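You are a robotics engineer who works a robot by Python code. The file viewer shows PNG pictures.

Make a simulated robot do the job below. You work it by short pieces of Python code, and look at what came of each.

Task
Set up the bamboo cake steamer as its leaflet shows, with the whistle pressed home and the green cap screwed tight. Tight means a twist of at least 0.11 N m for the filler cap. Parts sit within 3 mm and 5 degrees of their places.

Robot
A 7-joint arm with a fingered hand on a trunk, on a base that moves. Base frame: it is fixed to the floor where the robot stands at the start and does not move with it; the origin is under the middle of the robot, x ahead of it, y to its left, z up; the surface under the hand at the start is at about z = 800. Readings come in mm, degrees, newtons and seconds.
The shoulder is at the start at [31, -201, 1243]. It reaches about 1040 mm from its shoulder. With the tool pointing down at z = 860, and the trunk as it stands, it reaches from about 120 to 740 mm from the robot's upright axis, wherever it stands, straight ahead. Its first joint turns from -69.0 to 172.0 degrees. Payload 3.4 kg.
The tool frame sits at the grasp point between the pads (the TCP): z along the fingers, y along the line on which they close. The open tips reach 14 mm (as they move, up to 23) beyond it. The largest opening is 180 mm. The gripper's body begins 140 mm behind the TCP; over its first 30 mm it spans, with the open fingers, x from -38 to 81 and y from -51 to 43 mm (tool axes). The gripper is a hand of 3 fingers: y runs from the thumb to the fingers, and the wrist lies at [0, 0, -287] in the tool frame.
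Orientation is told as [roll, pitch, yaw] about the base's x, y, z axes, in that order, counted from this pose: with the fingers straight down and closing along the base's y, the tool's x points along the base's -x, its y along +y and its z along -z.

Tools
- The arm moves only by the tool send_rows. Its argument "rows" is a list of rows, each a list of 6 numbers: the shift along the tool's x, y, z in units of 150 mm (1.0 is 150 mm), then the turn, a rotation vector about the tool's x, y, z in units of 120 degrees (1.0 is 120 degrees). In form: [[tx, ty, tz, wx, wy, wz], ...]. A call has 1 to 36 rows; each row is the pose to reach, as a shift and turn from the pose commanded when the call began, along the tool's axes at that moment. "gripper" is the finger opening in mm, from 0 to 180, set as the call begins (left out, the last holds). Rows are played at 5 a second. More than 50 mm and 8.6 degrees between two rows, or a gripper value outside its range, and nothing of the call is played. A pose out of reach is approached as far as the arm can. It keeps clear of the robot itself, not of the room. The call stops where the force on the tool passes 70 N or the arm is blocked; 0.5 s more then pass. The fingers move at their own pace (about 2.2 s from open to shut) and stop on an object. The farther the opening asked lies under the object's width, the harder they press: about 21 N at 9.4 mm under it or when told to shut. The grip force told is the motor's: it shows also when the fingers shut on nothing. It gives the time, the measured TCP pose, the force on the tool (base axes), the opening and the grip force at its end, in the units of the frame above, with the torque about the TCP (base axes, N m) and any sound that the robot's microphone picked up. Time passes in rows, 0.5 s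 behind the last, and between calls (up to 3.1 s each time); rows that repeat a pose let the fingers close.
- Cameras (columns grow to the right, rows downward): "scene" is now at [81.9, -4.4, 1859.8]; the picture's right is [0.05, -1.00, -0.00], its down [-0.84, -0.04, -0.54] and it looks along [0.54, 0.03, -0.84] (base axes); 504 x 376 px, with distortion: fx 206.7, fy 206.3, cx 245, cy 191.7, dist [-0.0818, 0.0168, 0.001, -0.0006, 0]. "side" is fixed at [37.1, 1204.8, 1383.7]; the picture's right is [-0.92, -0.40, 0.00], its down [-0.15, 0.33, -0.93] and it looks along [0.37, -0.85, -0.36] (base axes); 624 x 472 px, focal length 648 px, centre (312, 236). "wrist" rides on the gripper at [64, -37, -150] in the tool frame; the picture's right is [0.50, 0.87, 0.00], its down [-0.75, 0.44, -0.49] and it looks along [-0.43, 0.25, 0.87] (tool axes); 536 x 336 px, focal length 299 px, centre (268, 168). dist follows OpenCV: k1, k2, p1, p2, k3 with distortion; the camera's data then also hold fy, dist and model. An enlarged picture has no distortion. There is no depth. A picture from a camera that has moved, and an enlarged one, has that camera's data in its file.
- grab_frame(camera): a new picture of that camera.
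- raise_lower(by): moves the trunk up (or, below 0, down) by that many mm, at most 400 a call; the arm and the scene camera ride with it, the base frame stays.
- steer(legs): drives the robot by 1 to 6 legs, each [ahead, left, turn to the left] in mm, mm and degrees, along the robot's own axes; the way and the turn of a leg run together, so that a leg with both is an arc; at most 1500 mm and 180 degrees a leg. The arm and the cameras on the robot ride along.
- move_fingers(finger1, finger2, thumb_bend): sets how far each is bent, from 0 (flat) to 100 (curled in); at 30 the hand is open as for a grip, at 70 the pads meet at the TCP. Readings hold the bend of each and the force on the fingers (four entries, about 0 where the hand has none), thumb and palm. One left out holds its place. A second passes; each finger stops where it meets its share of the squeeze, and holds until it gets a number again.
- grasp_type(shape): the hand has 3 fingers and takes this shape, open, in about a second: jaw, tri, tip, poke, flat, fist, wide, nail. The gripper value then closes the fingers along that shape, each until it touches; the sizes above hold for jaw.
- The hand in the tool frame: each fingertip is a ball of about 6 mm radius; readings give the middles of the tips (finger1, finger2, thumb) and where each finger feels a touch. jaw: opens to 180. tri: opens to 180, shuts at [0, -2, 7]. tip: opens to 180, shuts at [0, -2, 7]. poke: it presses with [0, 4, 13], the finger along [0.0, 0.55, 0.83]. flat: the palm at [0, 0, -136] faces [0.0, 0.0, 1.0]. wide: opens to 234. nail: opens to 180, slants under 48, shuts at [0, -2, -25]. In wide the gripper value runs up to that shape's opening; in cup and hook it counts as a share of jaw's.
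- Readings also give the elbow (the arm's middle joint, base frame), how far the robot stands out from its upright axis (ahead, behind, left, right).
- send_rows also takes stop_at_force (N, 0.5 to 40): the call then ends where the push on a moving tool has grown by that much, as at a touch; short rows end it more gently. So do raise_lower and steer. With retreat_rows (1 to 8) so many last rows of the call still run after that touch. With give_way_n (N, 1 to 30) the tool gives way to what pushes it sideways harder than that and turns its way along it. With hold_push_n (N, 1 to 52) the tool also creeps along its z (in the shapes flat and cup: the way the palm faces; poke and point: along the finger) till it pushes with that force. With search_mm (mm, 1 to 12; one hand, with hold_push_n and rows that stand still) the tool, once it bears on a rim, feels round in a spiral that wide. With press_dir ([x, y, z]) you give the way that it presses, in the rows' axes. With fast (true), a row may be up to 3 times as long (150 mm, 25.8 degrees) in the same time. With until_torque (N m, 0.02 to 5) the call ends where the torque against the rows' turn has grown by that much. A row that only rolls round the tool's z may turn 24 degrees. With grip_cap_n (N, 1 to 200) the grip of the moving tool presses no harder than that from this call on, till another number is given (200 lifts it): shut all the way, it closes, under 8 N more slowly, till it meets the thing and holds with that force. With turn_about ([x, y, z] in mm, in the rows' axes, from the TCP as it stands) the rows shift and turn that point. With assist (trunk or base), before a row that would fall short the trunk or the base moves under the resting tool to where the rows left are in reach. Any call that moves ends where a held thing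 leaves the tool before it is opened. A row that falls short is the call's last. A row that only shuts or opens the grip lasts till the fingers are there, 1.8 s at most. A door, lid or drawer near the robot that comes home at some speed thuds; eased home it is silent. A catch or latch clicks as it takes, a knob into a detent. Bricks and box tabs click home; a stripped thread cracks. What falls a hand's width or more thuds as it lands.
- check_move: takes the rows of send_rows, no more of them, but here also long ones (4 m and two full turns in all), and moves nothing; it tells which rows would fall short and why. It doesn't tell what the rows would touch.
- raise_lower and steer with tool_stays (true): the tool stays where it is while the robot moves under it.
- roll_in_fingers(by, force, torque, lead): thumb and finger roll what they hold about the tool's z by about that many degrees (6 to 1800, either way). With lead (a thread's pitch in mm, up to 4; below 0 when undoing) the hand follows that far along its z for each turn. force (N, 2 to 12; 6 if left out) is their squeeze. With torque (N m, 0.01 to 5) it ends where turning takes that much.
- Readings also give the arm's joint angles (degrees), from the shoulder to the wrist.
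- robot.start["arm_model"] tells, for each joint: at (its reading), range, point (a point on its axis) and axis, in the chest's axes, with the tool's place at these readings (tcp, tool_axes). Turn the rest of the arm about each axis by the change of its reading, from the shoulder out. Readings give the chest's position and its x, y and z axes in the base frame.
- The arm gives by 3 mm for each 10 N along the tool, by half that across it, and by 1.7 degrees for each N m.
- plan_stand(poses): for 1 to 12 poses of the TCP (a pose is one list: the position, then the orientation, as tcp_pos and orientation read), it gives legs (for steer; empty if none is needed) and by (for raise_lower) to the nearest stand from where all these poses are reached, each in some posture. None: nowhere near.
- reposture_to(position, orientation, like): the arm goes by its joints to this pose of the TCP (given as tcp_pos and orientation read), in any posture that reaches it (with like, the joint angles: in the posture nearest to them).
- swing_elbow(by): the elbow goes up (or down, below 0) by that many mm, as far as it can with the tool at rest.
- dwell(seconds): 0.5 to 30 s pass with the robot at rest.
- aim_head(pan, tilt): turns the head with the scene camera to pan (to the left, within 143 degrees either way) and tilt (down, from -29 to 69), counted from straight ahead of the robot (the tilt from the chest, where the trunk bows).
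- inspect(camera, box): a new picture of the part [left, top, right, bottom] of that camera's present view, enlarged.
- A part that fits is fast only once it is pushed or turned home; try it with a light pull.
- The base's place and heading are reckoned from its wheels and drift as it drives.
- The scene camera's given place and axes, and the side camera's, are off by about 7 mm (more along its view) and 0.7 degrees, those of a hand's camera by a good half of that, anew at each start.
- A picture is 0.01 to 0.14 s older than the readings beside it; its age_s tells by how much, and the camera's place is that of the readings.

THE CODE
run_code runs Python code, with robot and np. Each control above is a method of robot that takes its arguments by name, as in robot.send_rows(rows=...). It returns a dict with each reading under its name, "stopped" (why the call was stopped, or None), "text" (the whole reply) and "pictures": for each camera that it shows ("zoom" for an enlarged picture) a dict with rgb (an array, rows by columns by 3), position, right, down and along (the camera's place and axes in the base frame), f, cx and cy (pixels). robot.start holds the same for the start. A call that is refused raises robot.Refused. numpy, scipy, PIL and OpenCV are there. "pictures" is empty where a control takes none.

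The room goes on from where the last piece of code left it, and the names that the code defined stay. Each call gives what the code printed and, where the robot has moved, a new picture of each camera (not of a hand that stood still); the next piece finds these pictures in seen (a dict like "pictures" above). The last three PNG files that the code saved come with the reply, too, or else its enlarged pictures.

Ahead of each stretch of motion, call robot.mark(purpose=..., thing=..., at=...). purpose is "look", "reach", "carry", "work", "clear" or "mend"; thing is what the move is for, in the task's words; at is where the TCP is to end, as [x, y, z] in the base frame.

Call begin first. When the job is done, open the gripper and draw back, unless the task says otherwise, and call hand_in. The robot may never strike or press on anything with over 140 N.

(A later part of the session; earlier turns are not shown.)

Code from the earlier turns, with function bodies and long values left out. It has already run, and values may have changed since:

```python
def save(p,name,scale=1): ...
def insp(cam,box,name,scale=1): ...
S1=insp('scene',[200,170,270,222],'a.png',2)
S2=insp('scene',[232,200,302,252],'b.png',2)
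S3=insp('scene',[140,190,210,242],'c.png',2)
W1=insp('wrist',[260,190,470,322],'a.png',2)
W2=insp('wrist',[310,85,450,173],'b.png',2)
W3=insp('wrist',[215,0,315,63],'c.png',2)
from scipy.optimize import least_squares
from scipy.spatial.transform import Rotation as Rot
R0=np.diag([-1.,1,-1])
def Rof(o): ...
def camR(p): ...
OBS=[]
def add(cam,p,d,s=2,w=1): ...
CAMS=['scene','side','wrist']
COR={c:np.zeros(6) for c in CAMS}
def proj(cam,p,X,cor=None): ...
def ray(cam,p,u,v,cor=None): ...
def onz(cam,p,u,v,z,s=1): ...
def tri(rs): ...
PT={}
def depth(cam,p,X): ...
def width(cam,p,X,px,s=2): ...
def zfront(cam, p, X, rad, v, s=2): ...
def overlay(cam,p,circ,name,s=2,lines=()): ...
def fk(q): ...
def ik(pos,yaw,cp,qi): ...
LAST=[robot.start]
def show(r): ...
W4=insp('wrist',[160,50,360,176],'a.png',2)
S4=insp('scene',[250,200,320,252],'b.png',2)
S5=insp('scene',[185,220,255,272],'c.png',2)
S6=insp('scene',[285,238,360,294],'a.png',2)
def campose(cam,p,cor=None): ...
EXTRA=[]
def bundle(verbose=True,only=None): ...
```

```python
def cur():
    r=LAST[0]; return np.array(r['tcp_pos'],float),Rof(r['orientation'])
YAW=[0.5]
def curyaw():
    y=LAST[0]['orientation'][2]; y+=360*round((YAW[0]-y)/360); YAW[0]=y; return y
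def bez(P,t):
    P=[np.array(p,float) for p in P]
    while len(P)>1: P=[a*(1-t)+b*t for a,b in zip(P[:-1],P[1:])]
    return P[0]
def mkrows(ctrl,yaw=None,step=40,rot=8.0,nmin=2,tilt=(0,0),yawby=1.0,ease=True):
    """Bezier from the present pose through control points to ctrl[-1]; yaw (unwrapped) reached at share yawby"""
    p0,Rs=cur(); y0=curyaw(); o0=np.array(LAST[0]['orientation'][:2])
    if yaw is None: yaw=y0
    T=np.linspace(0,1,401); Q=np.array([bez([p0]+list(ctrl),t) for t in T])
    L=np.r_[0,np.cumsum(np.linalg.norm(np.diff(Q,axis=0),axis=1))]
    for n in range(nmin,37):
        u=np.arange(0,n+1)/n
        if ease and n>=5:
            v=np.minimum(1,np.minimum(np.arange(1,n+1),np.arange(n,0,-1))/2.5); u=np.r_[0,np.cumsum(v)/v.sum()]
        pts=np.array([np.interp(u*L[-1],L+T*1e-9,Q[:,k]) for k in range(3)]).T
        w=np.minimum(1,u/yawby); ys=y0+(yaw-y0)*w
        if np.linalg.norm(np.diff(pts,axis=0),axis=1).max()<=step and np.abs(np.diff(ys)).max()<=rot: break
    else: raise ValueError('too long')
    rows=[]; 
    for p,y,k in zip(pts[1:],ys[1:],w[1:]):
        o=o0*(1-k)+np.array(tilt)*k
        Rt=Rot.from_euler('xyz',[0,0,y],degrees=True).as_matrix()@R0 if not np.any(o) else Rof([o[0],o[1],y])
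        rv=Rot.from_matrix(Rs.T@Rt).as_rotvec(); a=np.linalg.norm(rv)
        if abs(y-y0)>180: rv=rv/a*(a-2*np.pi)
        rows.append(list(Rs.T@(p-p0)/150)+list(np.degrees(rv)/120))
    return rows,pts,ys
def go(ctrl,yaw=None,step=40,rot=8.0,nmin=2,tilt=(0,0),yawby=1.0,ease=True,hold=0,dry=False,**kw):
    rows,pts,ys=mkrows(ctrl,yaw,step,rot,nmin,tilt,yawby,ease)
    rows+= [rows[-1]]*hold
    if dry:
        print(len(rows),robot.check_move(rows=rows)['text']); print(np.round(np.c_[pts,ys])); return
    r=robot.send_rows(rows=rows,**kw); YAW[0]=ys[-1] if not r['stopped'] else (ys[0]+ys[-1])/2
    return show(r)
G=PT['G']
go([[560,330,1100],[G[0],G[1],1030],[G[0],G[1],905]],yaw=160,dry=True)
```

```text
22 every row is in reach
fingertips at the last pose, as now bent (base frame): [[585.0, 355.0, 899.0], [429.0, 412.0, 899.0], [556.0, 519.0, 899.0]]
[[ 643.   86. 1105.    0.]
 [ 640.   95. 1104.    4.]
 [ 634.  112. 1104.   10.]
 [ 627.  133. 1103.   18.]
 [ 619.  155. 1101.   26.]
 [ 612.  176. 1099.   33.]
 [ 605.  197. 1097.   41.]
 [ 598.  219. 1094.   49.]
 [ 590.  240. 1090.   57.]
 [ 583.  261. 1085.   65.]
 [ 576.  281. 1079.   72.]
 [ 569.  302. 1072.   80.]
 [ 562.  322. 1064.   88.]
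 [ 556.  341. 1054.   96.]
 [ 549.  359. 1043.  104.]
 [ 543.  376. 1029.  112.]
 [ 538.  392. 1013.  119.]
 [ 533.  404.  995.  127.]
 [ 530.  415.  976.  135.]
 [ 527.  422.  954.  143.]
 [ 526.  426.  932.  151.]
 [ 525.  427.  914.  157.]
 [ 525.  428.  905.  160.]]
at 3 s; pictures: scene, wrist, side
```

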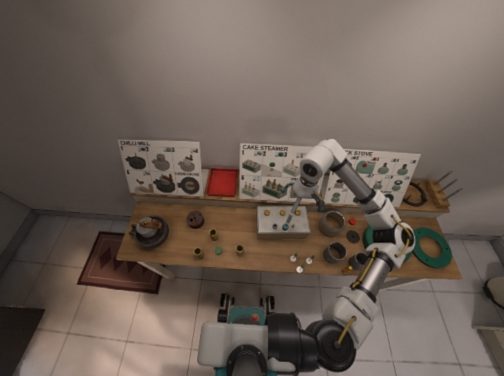

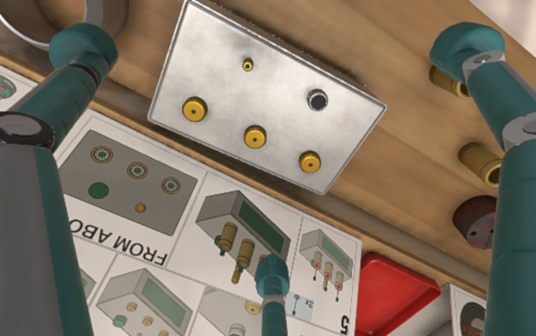

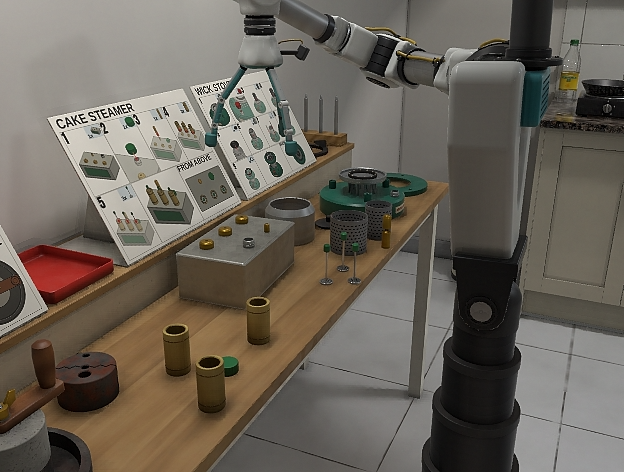

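```python
robot.mark(purpose='reach',thing='green cap',at=[G[0],G[1],820])
r=go([[560,330,1100],[G[0],G[1],1030],[G[0],G[1],905]],yaw=160,gripper=54)
```

```text
{'stopped': None, 'clock': 8.3, 'tcp_pos': [521.7, 428.0, 906.7], 'orientation': [0.1, -0.3, 160.2], 'contact_force': [0.3, -0.5, 0.6], 'moment': [0.0, -0.01, 0.01], 'finger_gap': 53.6, 'gripper_force': 0.0, 'fingertips': [[29.3, 16.8, 7.5], [-28.3, 16.2, 6.6], [0.3, -33.7, 7.7]], 'finger forces': [0.0, 0.0, 0.1, 0.1, 0.0, 0.1], 'joint angles': [85.4, 3.6, -91.4, 94.7, -96.5, 88.9, 21.6], 'elbow': [566.7, 74.1, 1207.7]}
  >> joints allow a turn about the tool's z of: [160.0, -190.0]
at 8 s; pictures: scene, wrist, side
```

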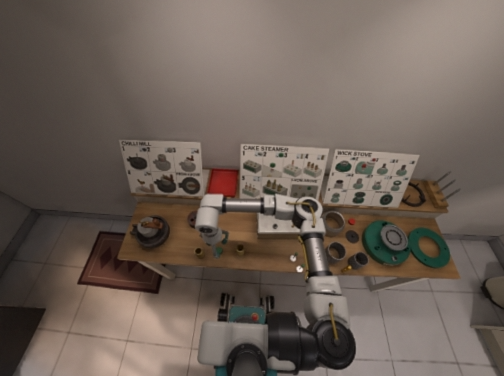

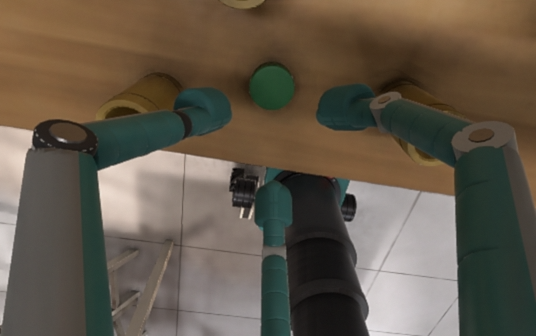

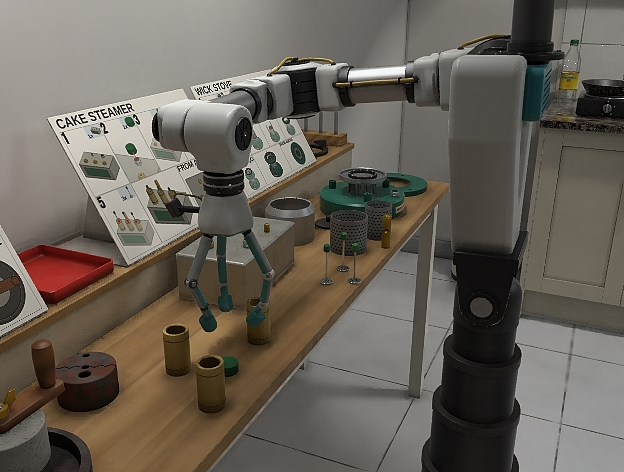

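```python
W5=insp('wrist',[200,0,350,120],'a.png',2)
H7=insp('side',[165,255,305,385],'b.png',2)
def tipsw():
    p,R=cur(); return [p+R@np.array(t) for t in LAST[0]['fingertips']]
overlay('wrist',W5,[(PT['G'],17.5),(PT['G']-[0,0,17],17.5),(PT['T2']-[0,0,74.5],20.4)],'a.png')
overlay('side',H7,[(t,6) for t in tipsw()],'b.png')
W6=insp('wrist',[150,60,400,240],'c.png',2)
overlay('wrist',W6,[(t,6) for t in tipsw()],'c.png')
print(proj('wrist',W5,PT['G'])*2, LAST[0]['text'])
```

```text
[507.91 553.21] clock: 8.3
tcp_pos: [521.7, 428.0, 906.7]
orientation: [0.1, -0.3, 160.2]
contact_force: [0.3, -0.5, 0.6]
moment: [0.0, -0.01, 0.01]
finger_gap: 53.6
gripper_force: 0.0
shape: jaw
bend: [58.0, 58.0, 58.0]
finger forces: [0.0, 0.0, 0.1, 0.1, 0.0, 0.1]
fingertips: [[29.3, 16.8, 7.5], [-28.3, 16.2, 6.6], [0.3, -33.7, 7.7]]
joint angles: [85.4, 3.6, -91.4, 94.7, -96.5, 88.9, 21.6]
elbow: [566.7, 74.1, 1207.7]
joints allow a turn about the tool's z of: [160.0, -190.0]
trunk travel left (down, up): [-350.0, 192.0]
robot x, y, heading: [151.2, 265.1, 0.5]
stands out: [503.0, 260.0, 246.0, 271.0]
chest position: [164.2, 264.4, 1251.0]
chest axes: [[0.9993, 0.009, -0.035], [-0.009, 1.0, 0.0013], [0.035, -0.001, 0.9994]]
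head pan, tilt: [2.9, 57.4]
at 8 s; pictures: a.png, b.png, c.png
```

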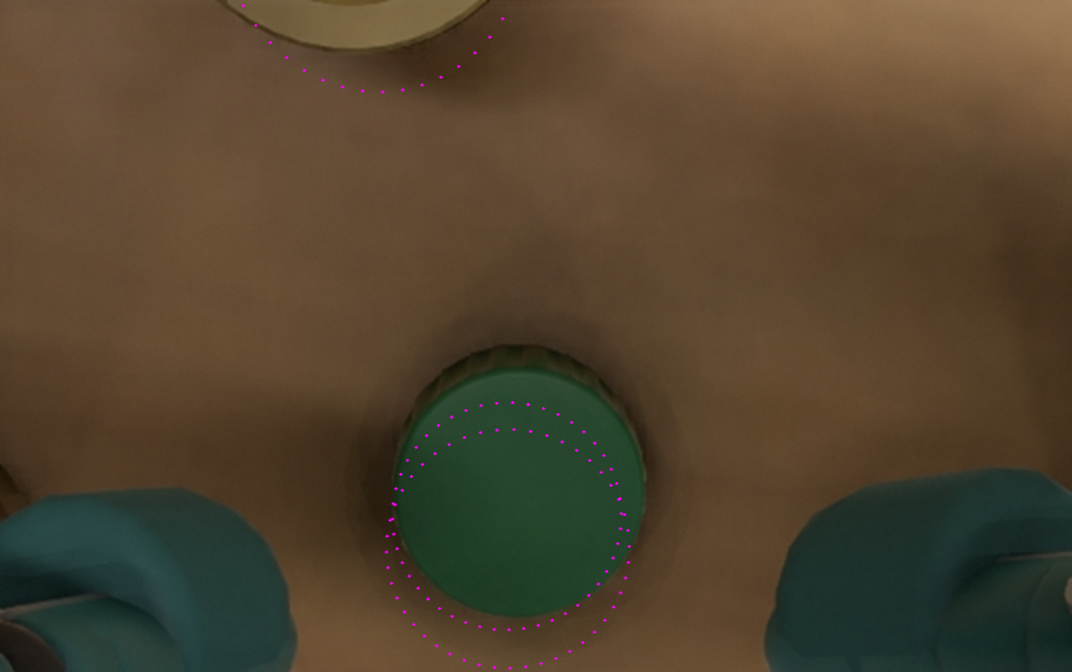

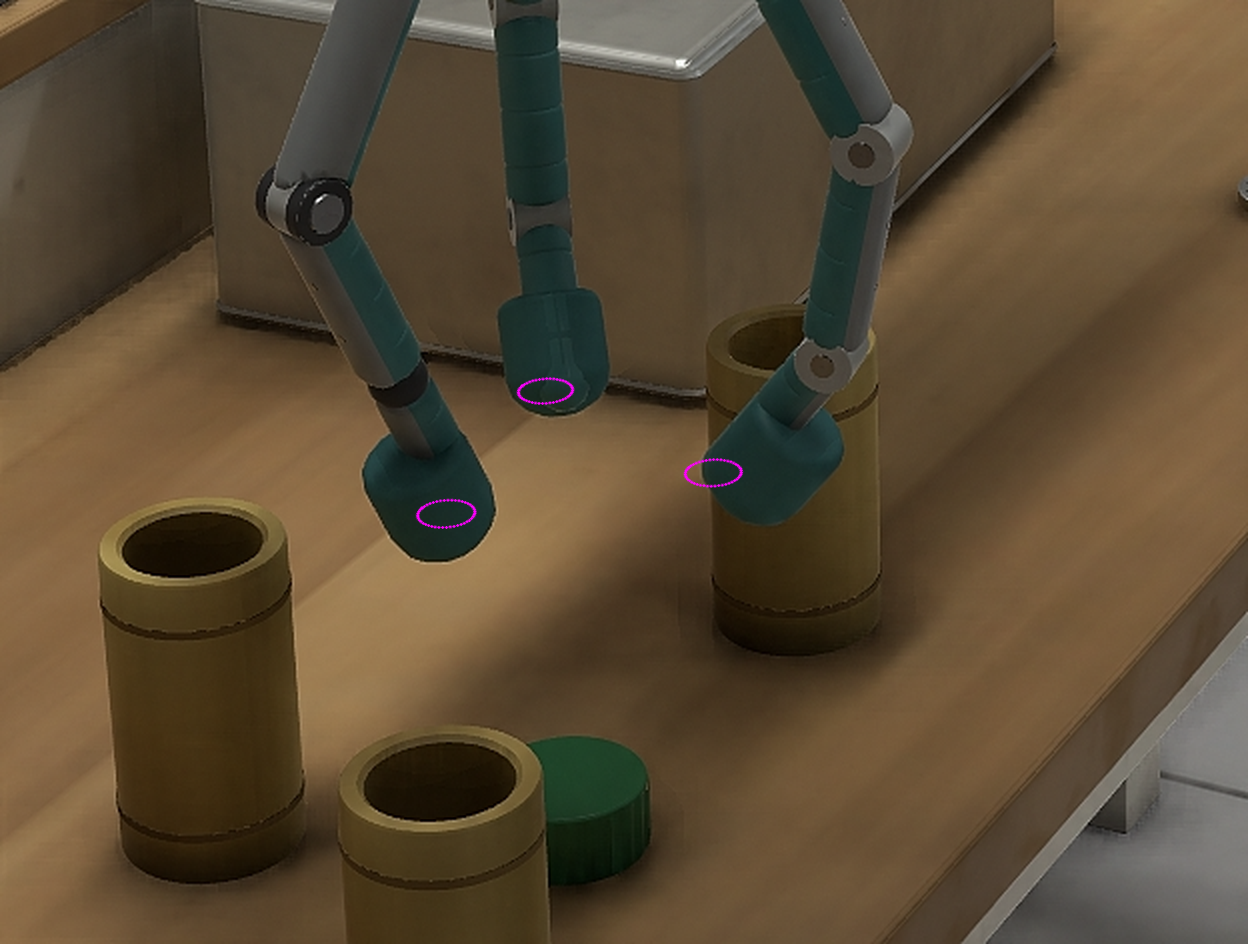

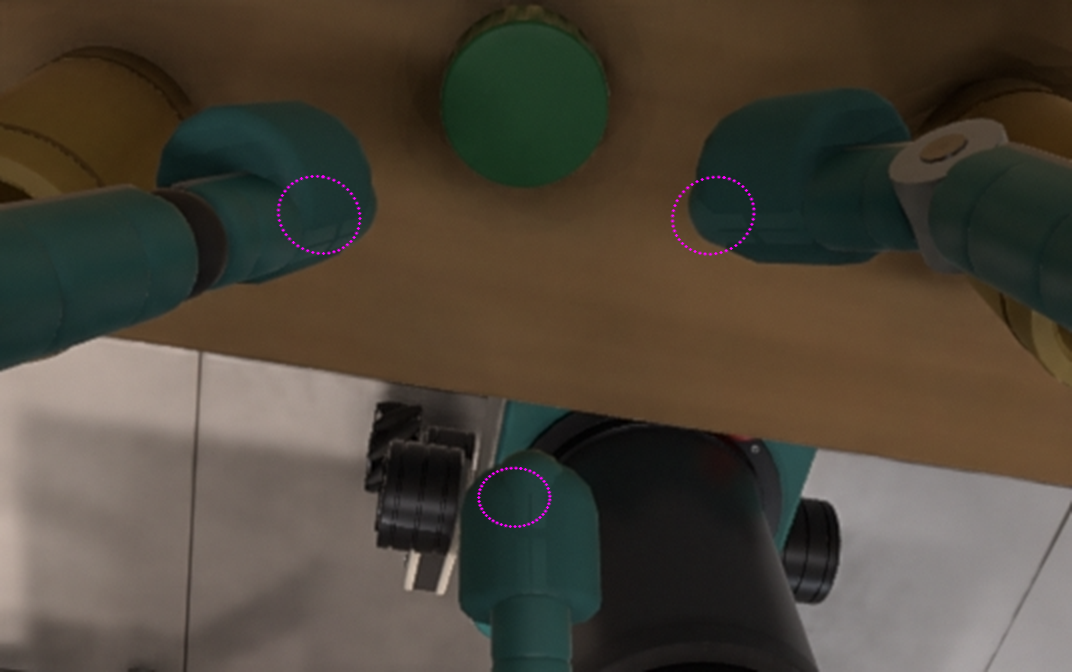

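```python
from scipy.ndimage import map_coordinates, gaussian_filter
def fitcirc(cam,p,X,r,arcs=None,search=2.0,iters=3,fixr=False,sign=0,ret=False):
    """fit a level circle at X's height to edges; arcs in base-frame degrees"""
    im=np.asarray(p['rgb']).astype(float); im=np.stack([gaussian_filter(im[...,k],0.7) for k in range(3)],-1)
    X=np.array(X,float)
    a=np.radians(np.concatenate([np.arange(lo,hi,3) for lo,hi in (arcs or [(0,360)])]))
    D=np.c_[np.cos(a),np.sin(a),0*a]
    for it in range(iters):
        ds=np.arange(-search,search+1e-6,0.04)
        Q=X+D[:,None,:]*(r+ds)[None,:,None]; uv=proj(cam,p,Q)-0.5
        V=np.stack([map_coordinates(im[...,k],[uv[...,1],uv[...,0]],order=1,mode='nearest') for k in range(3)],-1)
        V=gaussian_filter(V,(0,2,0)); g=np.gradient(V,axis=1)
        g=np.linalg.norm(g,axis=2) if sign==0 else sign*g.sum(2)
        k=g.argmax(1); E=Q[np.arange(len(a)),k][:,:2]
        f=lambda x: np.linalg.norm(E-x[:2],axis=1)-(r if fixr else x[2])
        s=least_squares(f,np.r_[X[:2],r],loss='cauchy',f_scale=0.12)
        X[:2]=s.x[:2]; r=r if fixr else s.x[2]; search=max(0.7,search*0.6)
    return X,r,np.median(abs(s.fun))
def addc(cam,p,name,X,w=1):
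    u,v=proj(cam,p,X); OBS.append((cam,p,name,u,v,w))
X,r_,e=fitcirc('wrist',W5,onz('wrist',W5,520.5,492.5,PT['G'][2],2),18.3); print(X,r_,e)
addc('wrist',W5,'G',X)
TIP=[]
def addtip(cam,p,X,u,v,su=0.6,sv=1.0): TIP.append((cam,p,np.array(X),u/2,v/2,su,sv))
t=tipsw()
addtip('side',H7,t[0],563,388,.5,.6); addtip('side',H7,t[1],731,470,.6,1.5); addtip('side',H7,t[2],467,511,.6,1.5)
addtip('wrist',W6,t[1],531,487,.5,.7); addtip('wrist',W6,t[2],335,205,.6,2); addtip('wrist',W6,t[0],730,208,.6,2)
print([np.round(proj('side',H7,x)*2) for x in t],[np.round(proj('wrist',W6,x)*2) for x in t])
def tipres(P,cor):
    r=[]
    for cam,p,X,u,v,su,sv in TIP:
        C,R=campose(cam,p,cor); x=(X-C)@R
        r+=[(x[0]-(u-p['cx'])/p['f']*x[2])/su,(x[1]-(v-p['cy'])/p['f']*x[2])/sv]
    return r
EXTRA.append(tipres)
s=bundle(); print(np.round(tipres(PT,COR),1))
print(fitcirc('wrist',W5,PT['G'],18), fitcirc('scene',S5,PT['G'],18))
overlay('wrist',W5,[(PT['G'],18),(PT['G']-[0,0,17],18),(PT['T2'],20.4)],'a.png')
```

```text
[533.12 427.47 818.69] 17.495900372660195 0.08757308503972538
[array([546., 391.]), array([713., 473.]), array([446., 514.])] [array([713., 216.]), array([514., 498.]), array([319., 216.])]
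cost 49.2 198 max 3.4502088509487265
scene [-2.46 -3.57 -1.63 -0.17 -0.28 -0.08]
side [-3.97  0.49 -1.01  0.41  0.11 -0.27]
wrist [-2.38  1.97  1.79 -0.27 -0.02  0.18]
drift [-0.65  4.11  0.12]
A [514.53  47.32 887.6 ] [0.53 0.52 0.68]
Ad [514.47  47.26 804.85] [0.54 0.52 0.75]
B [461.9   18.35 887.59] [0.6  0.57 0.69]
Bd [461.83  18.25 804.75] [0.6  0.58 0.76]
C [507.38 -32.55 887.48] [0.64 0.63 0.7 ]
Cd [507.43 -32.67 804.76] [0.65 0.64 0.77]
G [529.3  428.93 817.01] [0.35 0.38 0.62]
K [642.35 150.74 915.79] [0.4  0.41 0.67]
N1 [715.55 190.64 914.81] [0.43 0.45 0.7 ]
N2 [720.64 110.86 914.91] [0.5  0.52 0.71]
N3 [725.77  31.26 914.87] [0.59 0.61 0.72]
P [647.86  61.22 918.79] [0.5  0.51 0.7 ]
T1 [531.22 318.1  875.03] [0.31 0.33 0.57]
T2 [604.15 460.06 875.13] [0.39 0.47 0.58]
T3 [502.65 520.4  875.07] [0.48 0.53 0.57]
W [ 462.96 -203.91  882.39] [0.91 0.92 0.93]
[ 0.2 -0.3  0.2 -0.2 -0.5 -0.2 -0.9 -0.6 -0.5 -0.5  0.3 -0.7]
(array([529.4 , 429.11, 817.01]), np.float64(17.57018761686159), np.float64(0.07390808965440598)) (array([530.64, 429.36, 817.01]), np.float64(17.699438689463), np.float64(0.1577724780705818))
at 8 s; pictures: a.png
```

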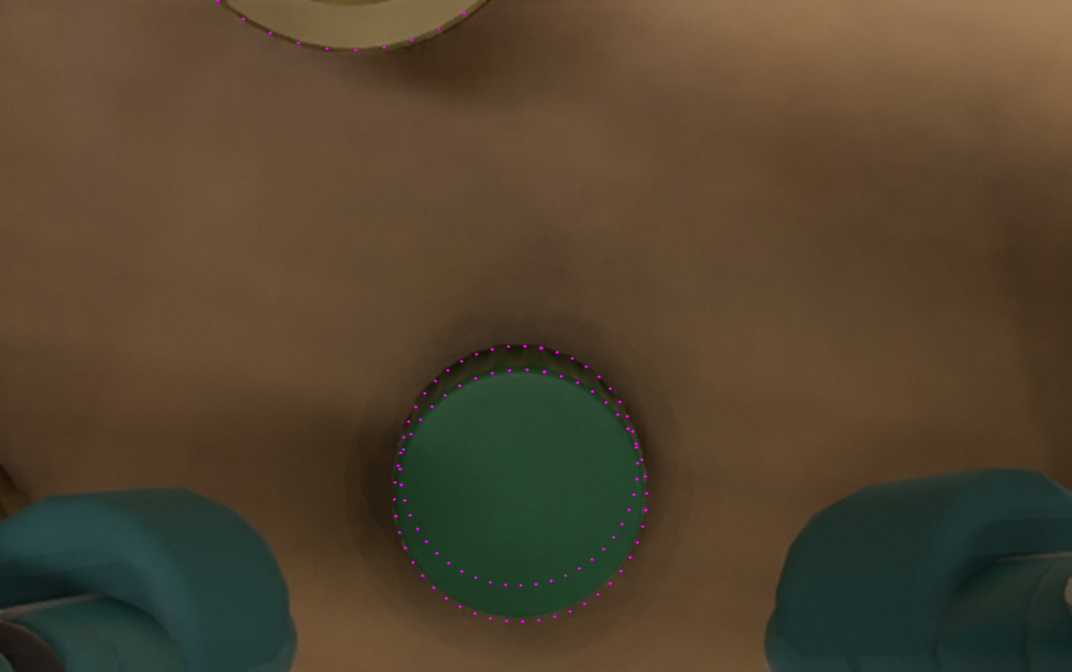

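```python
H8=insp('side',[185,285,289,345],'a.png',2)
p,R=cur(); t=tipsw()
lines=[]
for tt in t:
    d=tt-p; d[2]=0; d/=np.linalg.norm(d)
    for dz in (0,-6,-10,-14): lines.append((tt+[0,0,dz]-6*d,tt+[0,0,dz]+24*d))
    lines.append((tt+[0,0,6],tt+[0,0,-14]))
overlay('side',H8,[(x,6) for x in t],'a.png',2,lines)
```

```text
at 8 s; pictures: a.png
```

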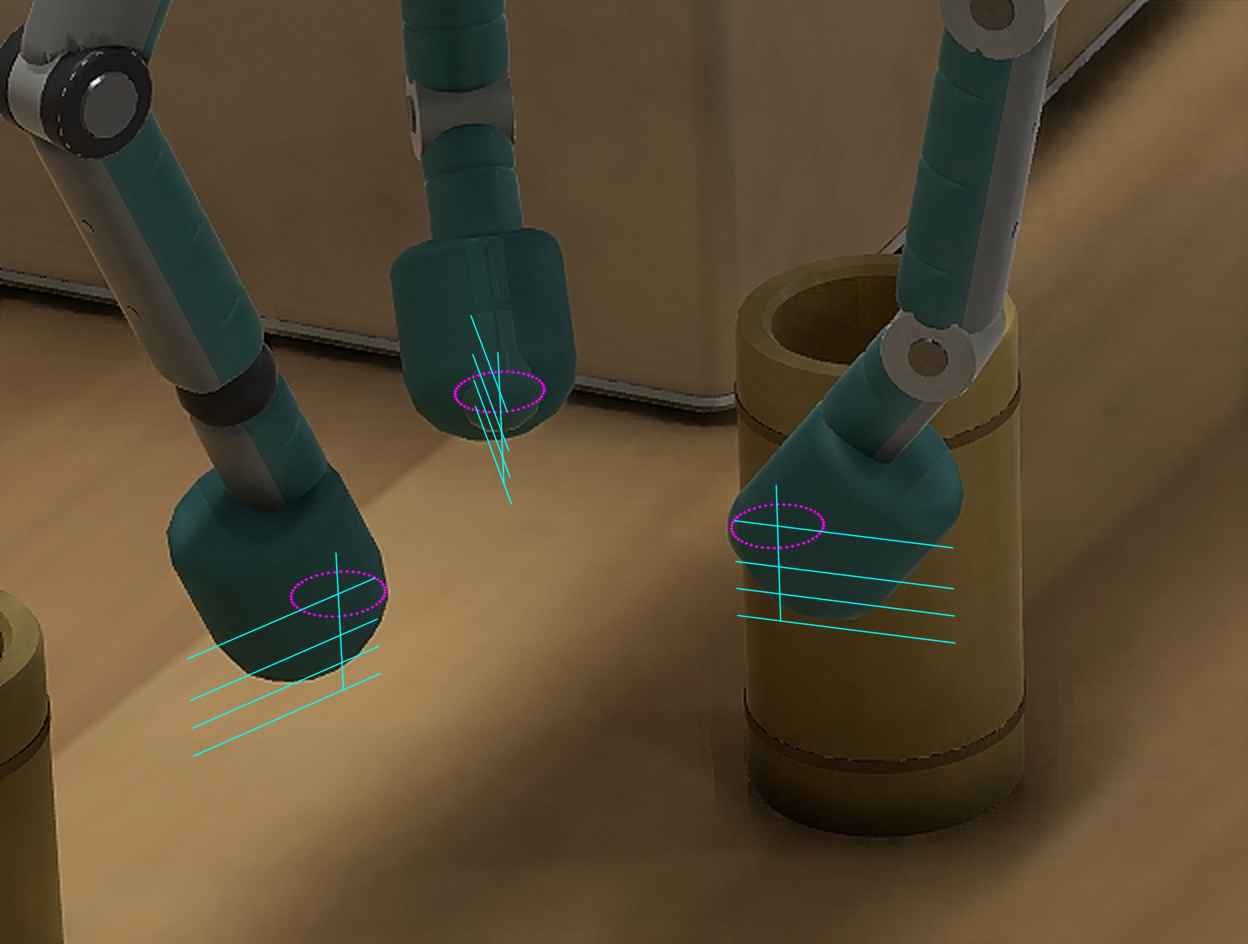

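```python
G=np.array([529.4,429.0,817.0])
r=go([[G[0],G[1],880],[G[0],G[1],825]],yaw=160,step=22,nmin=6,gripper=48)
H9=insp('side',[185,325,269,388],'a.png',2)
W7=insp('wrist',[170,90,370,250],'b.png',2)
p,R=cur()
overlay('wrist',W7,[(G,18),(np.r_[p[:2],817],18.5)]+[(x,6) for x in tipsw()],'b.png')
print(fitcirc('wrist',W7,G,17.6,search=1.5))
```

```text
{'stopped': None, 'clock': 9.9, 'tcp_pos': [530.3, 428.6, 829.7], 'orientation': [0.0, 0.5, 159.6], 'contact_force': [1.0, -0.4, 9.6], 'moment': [-0.23, -0.21, 0.02], 'finger_gap': 48.1, 'gripper_force': 0.0, 'fingertips': [[26.1, 14.9, 5.7], [-25.6, 15.4, 6.5], [0.3, -29.8, 7.3]], 'finger forces': [9.4, 0.0, 0.0, 0.1, 0.0, 0.0], 'joint angles': [79.9, 3.1, -96.5, 90.9, -102.8, 83.4, 20.0], 'elbow': [560.0, 79.4, 1166.2]}
  >> touch: [[26.1, 17.0, 13.4], -, -] | joints allow a turn about the tool's z of: [170.0, -190.0]
(array([529.58, 429.31, 817.  ]), np.float64(17.451059128094066), np.float64(0.28465921252692894))
at 10 s; pictures: scene, wrist, side, a.png, b.png
```

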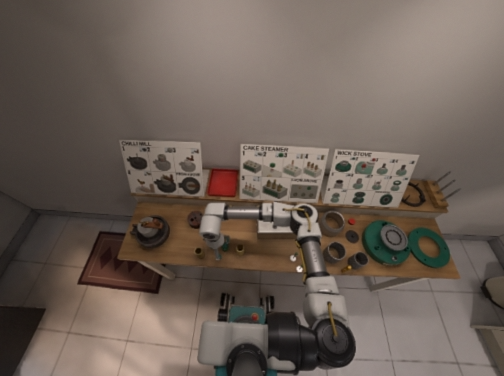

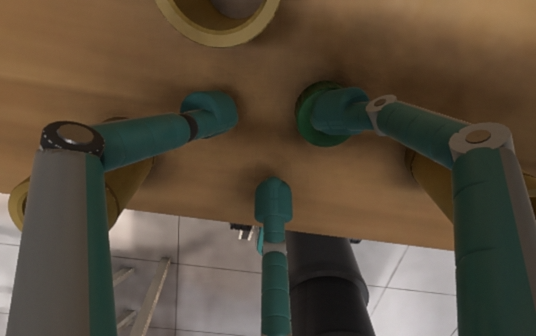

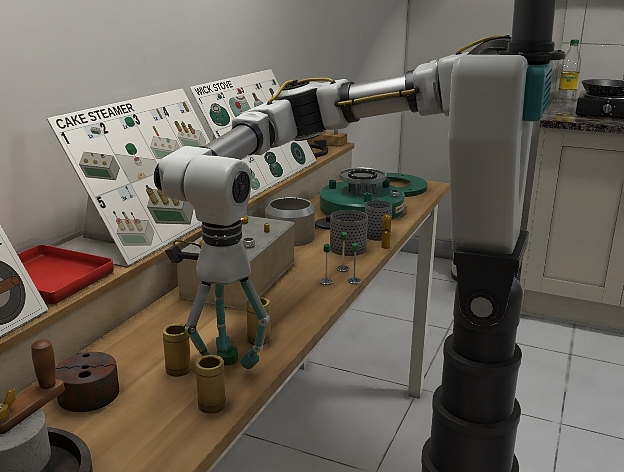

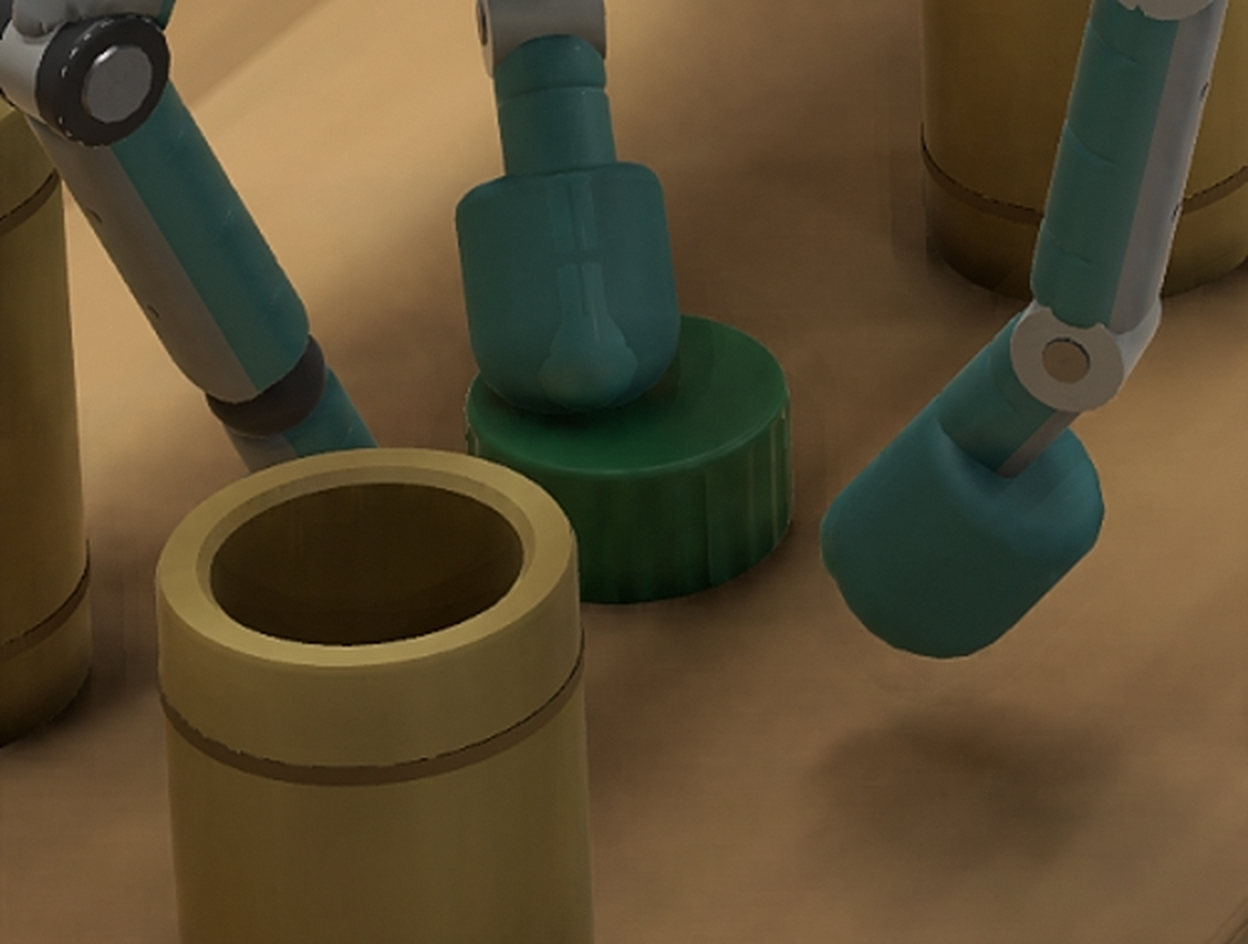

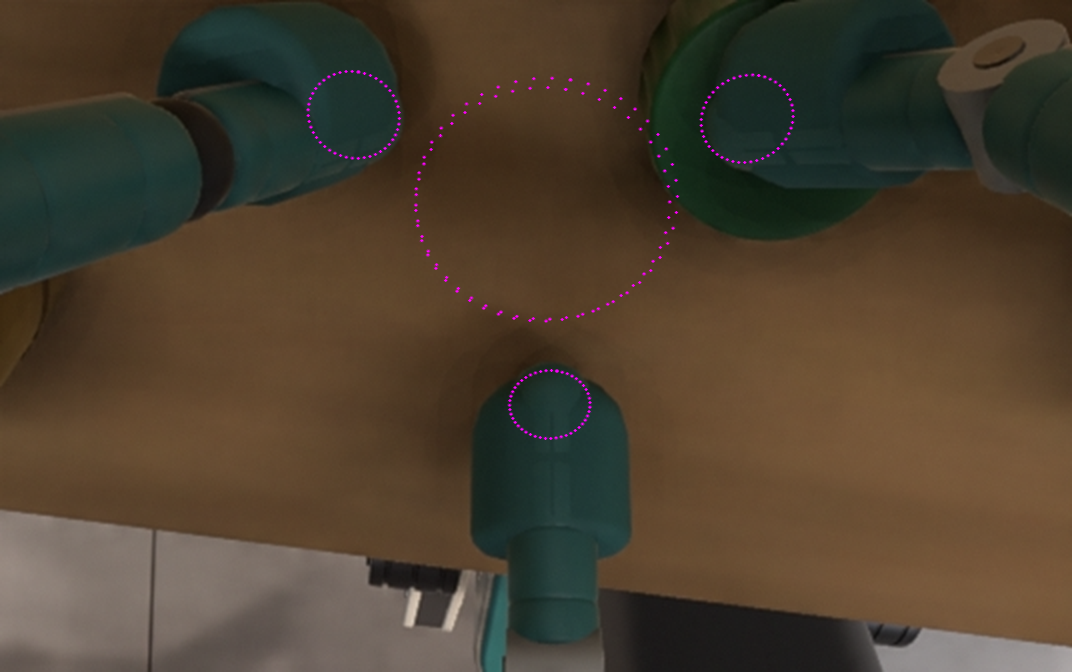

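```python
W8=insp('wrist',[260,60,400,170],'a.png',2)
D4=insp('side',[140,290,300,420],'b.png',2)
g1=onz('side',H9,628,395,817,2); print(g1)
print(fitcirc('side',H9,g1,17.6,arcs=[(60,300)],search=3,fixr=True))
g2=fitcirc('wrist',W8,g1,17.6,arcs=[(100,260)],search=3,fixr=True); print(g2)
overlay('wrist',W8,[(g2[0],17.6),(g2[0]-[0,0,17],18)],'a.png')
overlay('side',D4,[(g2[0],17.6)]+[(PT[n],20.4) for n in ('T1','T2','T3')],'b.png')
S7=insp('scene',[185,220,255,272],'c.png',2)
overlay('scene',S7,[(g2[0],17.6)]+[(PT[n],20.4) for n in ('T1','T2','T3')],'c.png')
```

```text
[547.32 400.48 817.  ]
(array([547.36, 400.25, 817.  ]), 17.6, np.float64(0.2141488541177825))
(array([547.29, 398.96, 817.  ]), 17.6, np.float64(0.07426670181098949))
at 10 s; pictures: a.png, b.png, c.png
```

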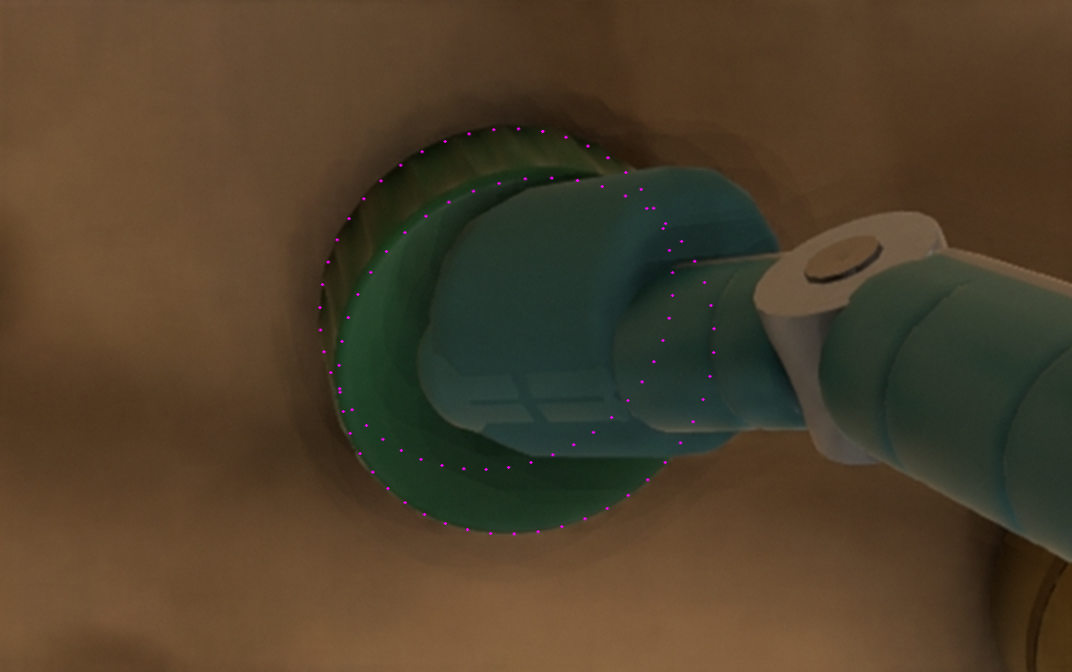

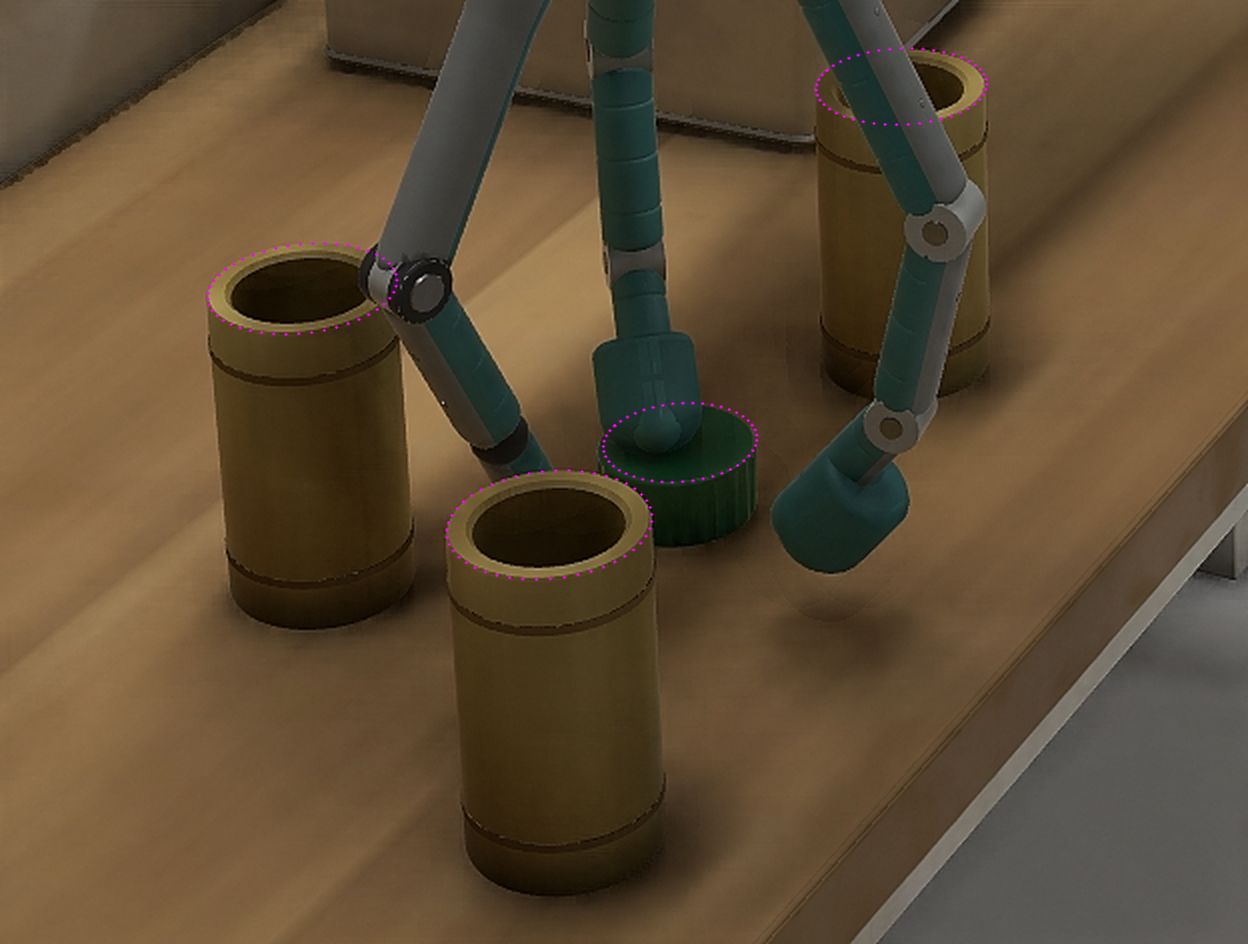

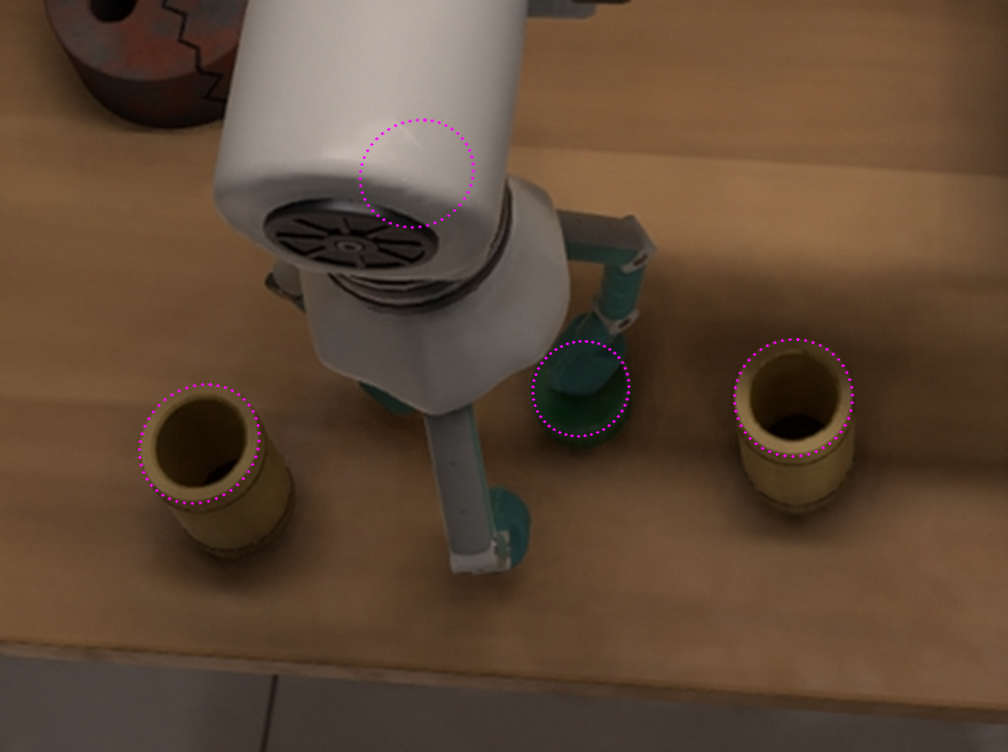

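```python
def assume(pos,o):
    r=dict(LAST[0]); r['tcp_pos']=list(pos); r['orientation']=list(o); LAST[0]=r
G=np.array([547.5,399.4,817.0])
assume([529.6,428.8,825.5],[0,0,160])
robot.mark(purpose='mend',thing='green cap',at=[G[0],G[1],817])
r=go([[529.6,428.8,858],[G[0],G[1],858],[G[0],G[1],836]],yaw=178,step=14,nmin=6,gripper=52)
W9=insp('wrist',[170,70,370,230],'b.png',2)
p,R=cur()
g=fitcirc('wrist',W9,G,17.6,search=2); print(g)
overlay('wrist',W9,[(g[0],17.6)]+[(x,6) for x in tipsw()],'b.png')
```

```text
{'stopped': None, 'clock': 11.7, 'tcp_pos': [548.6, 398.8, 834.5], 'orientation': [-0.2, 0.2, 177.9], 'contact_force': [-0.4, 1.2, -0.6], 'moment': [0.01, -0.02, -0.01], 'finger_gap': 52.5, 'gripper_force': 0.1, 'fingertips': [[28.0, 16.4, 6.9], [-28.7, 16.2, 6.6], [-0.4, -33.0, 6.6]], 'finger forces': [0.0, 0.0, 0.0, 0.0, 0.0, 0.1], 'joint angles': [81.5, 7.8, -97.1, 92.8, -101.2, 82.1, -1.0], 'elbow': [560.0, 48.8, 1179.6]}
  >> joints allow a turn about the tool's z of: [190.0, -170.0]
(array([547.41, 399.04, 817.  ]), np.float64(17.67776413904183), np.float64(0.34761148090806415))
at 12 s; pictures: scene, wrist, side, b.png
```

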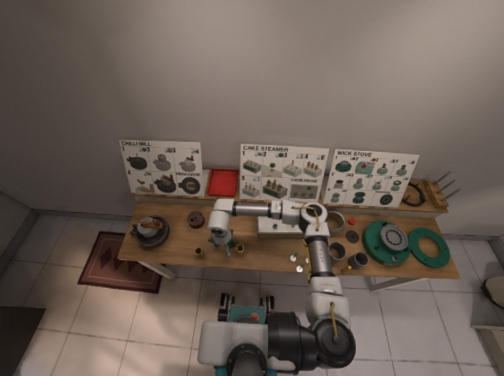

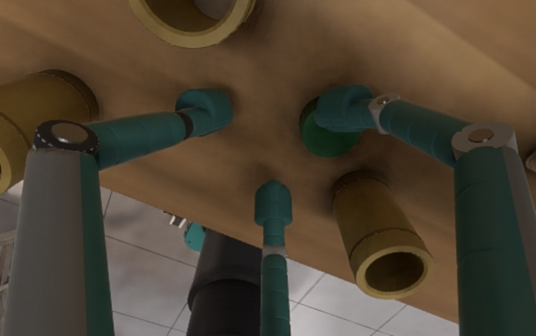

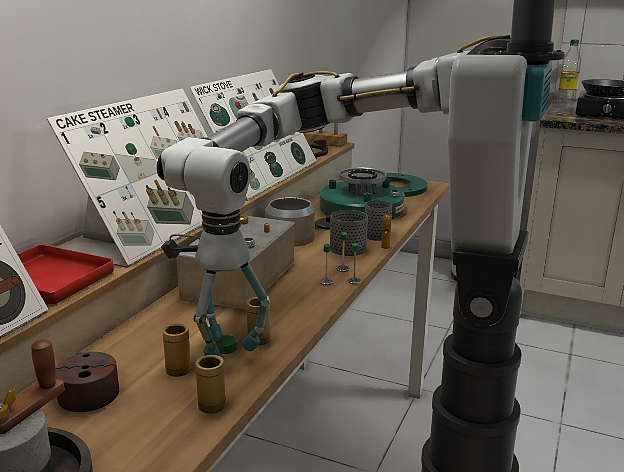

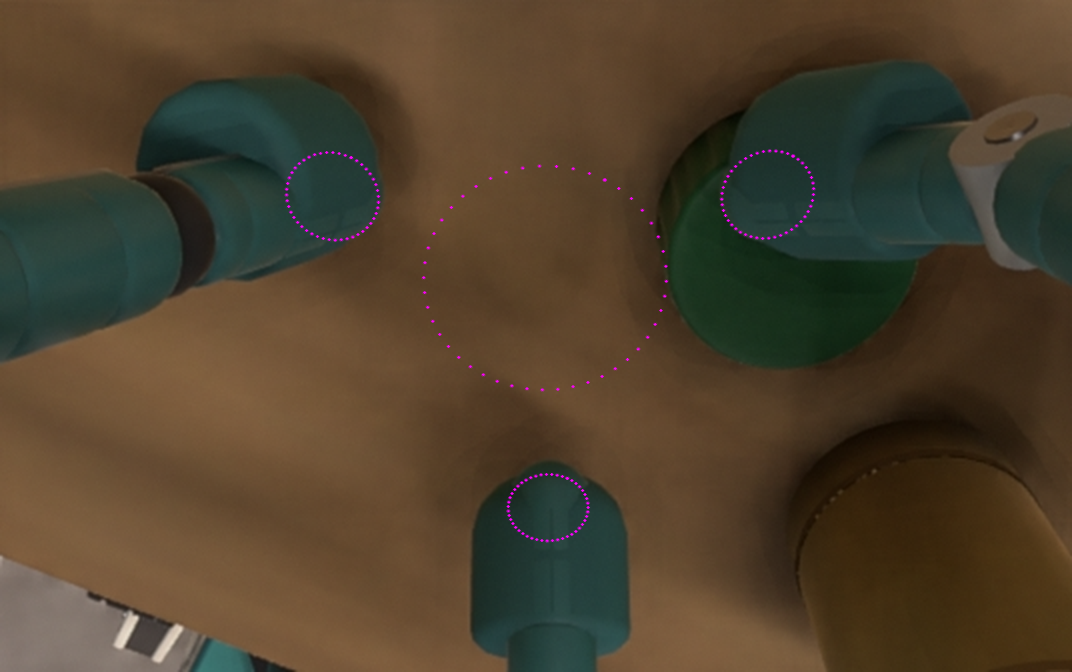

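```python
W10=insp('wrist',[260,60,460,200],'a.png',2)
D5=insp('side',[180,290,300,380],'b.png',2)
g1=onz('wrist',W9,790,255,817,2); print(g1)
g2=fitcirc('wrist',W10,g1,17.6,arcs=[(110,290)],search=3,fixr=True); print(g2)
overlay('wrist',W10,[(g2[0],17.6),(g2[0]-[0,0,17],18),(PT['T1']-[0,0,74.7],20.4)],'a.png')
overlay('side',D5,[(g2[0],17.6),(g2[0]-[0,0,17],18)]+[(PT[n],20.4) for n in ('T1','T2','T3')],'b.png')
S7=insp('scene',[200,220,270,272],'c.png',2)
overlay('scene',S7,[(g2[0],17.6)]+[(PT[n],20.4) for n in ('T1','T2','T3')],'c.png')
print(g2[0]-G, LAST[0]['text'])
```

```text
[567.62 369.99 817.  ]
(array([567.07, 369.25, 817.  ]), 17.6, np.float64(0.07796137432060313))
[ 19.57 -30.15   0.  ] clock: 11.7
tcp_pos: [548.6, 398.8, 834.5]
orientation: [-0.2, 0.2, 177.9]
contact_force: [-0.4, 1.2, -0.6]
moment: [0.01, -0.02, -0.01]
finger_gap: 52.5
gripper_force: 0.1
shape: jaw
bend: [59.0, 59.0, 58.0]
finger forces: [0.0, 0.0, 0.0, 0.0, 0.0, 0.1]
fingertips: [[28.0, 16.4, 6.9], [-28.7, 16.2, 6.6], [-0.4, -33.0, 6.6]]
joint angles: [81.5, 7.8, -97.1, 92.8, -101.2, 82.1, -1.0]
elbow: [560.0, 48.8, 1179.6]
joints allow a turn about the tool's z of: [190.0, -170.0]
trunk travel left (down, up): [-358.0, 184.0]
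robot x, y, heading: [151.2, 265.1, 0.5]
stands out: [512.0, 260.0, 246.0, 285.0]
chest position: [162.6, 264.7, 1251.4]
chest axes: [[0.9993, 0.009, -0.0351], [-0.009, 1.0, 0.0018], [0.0351, -0.0015, 0.9994]]
head pan, tilt: [2.9, 57.4]
at 12 s; pictures: a.png, b.png, c.png
```

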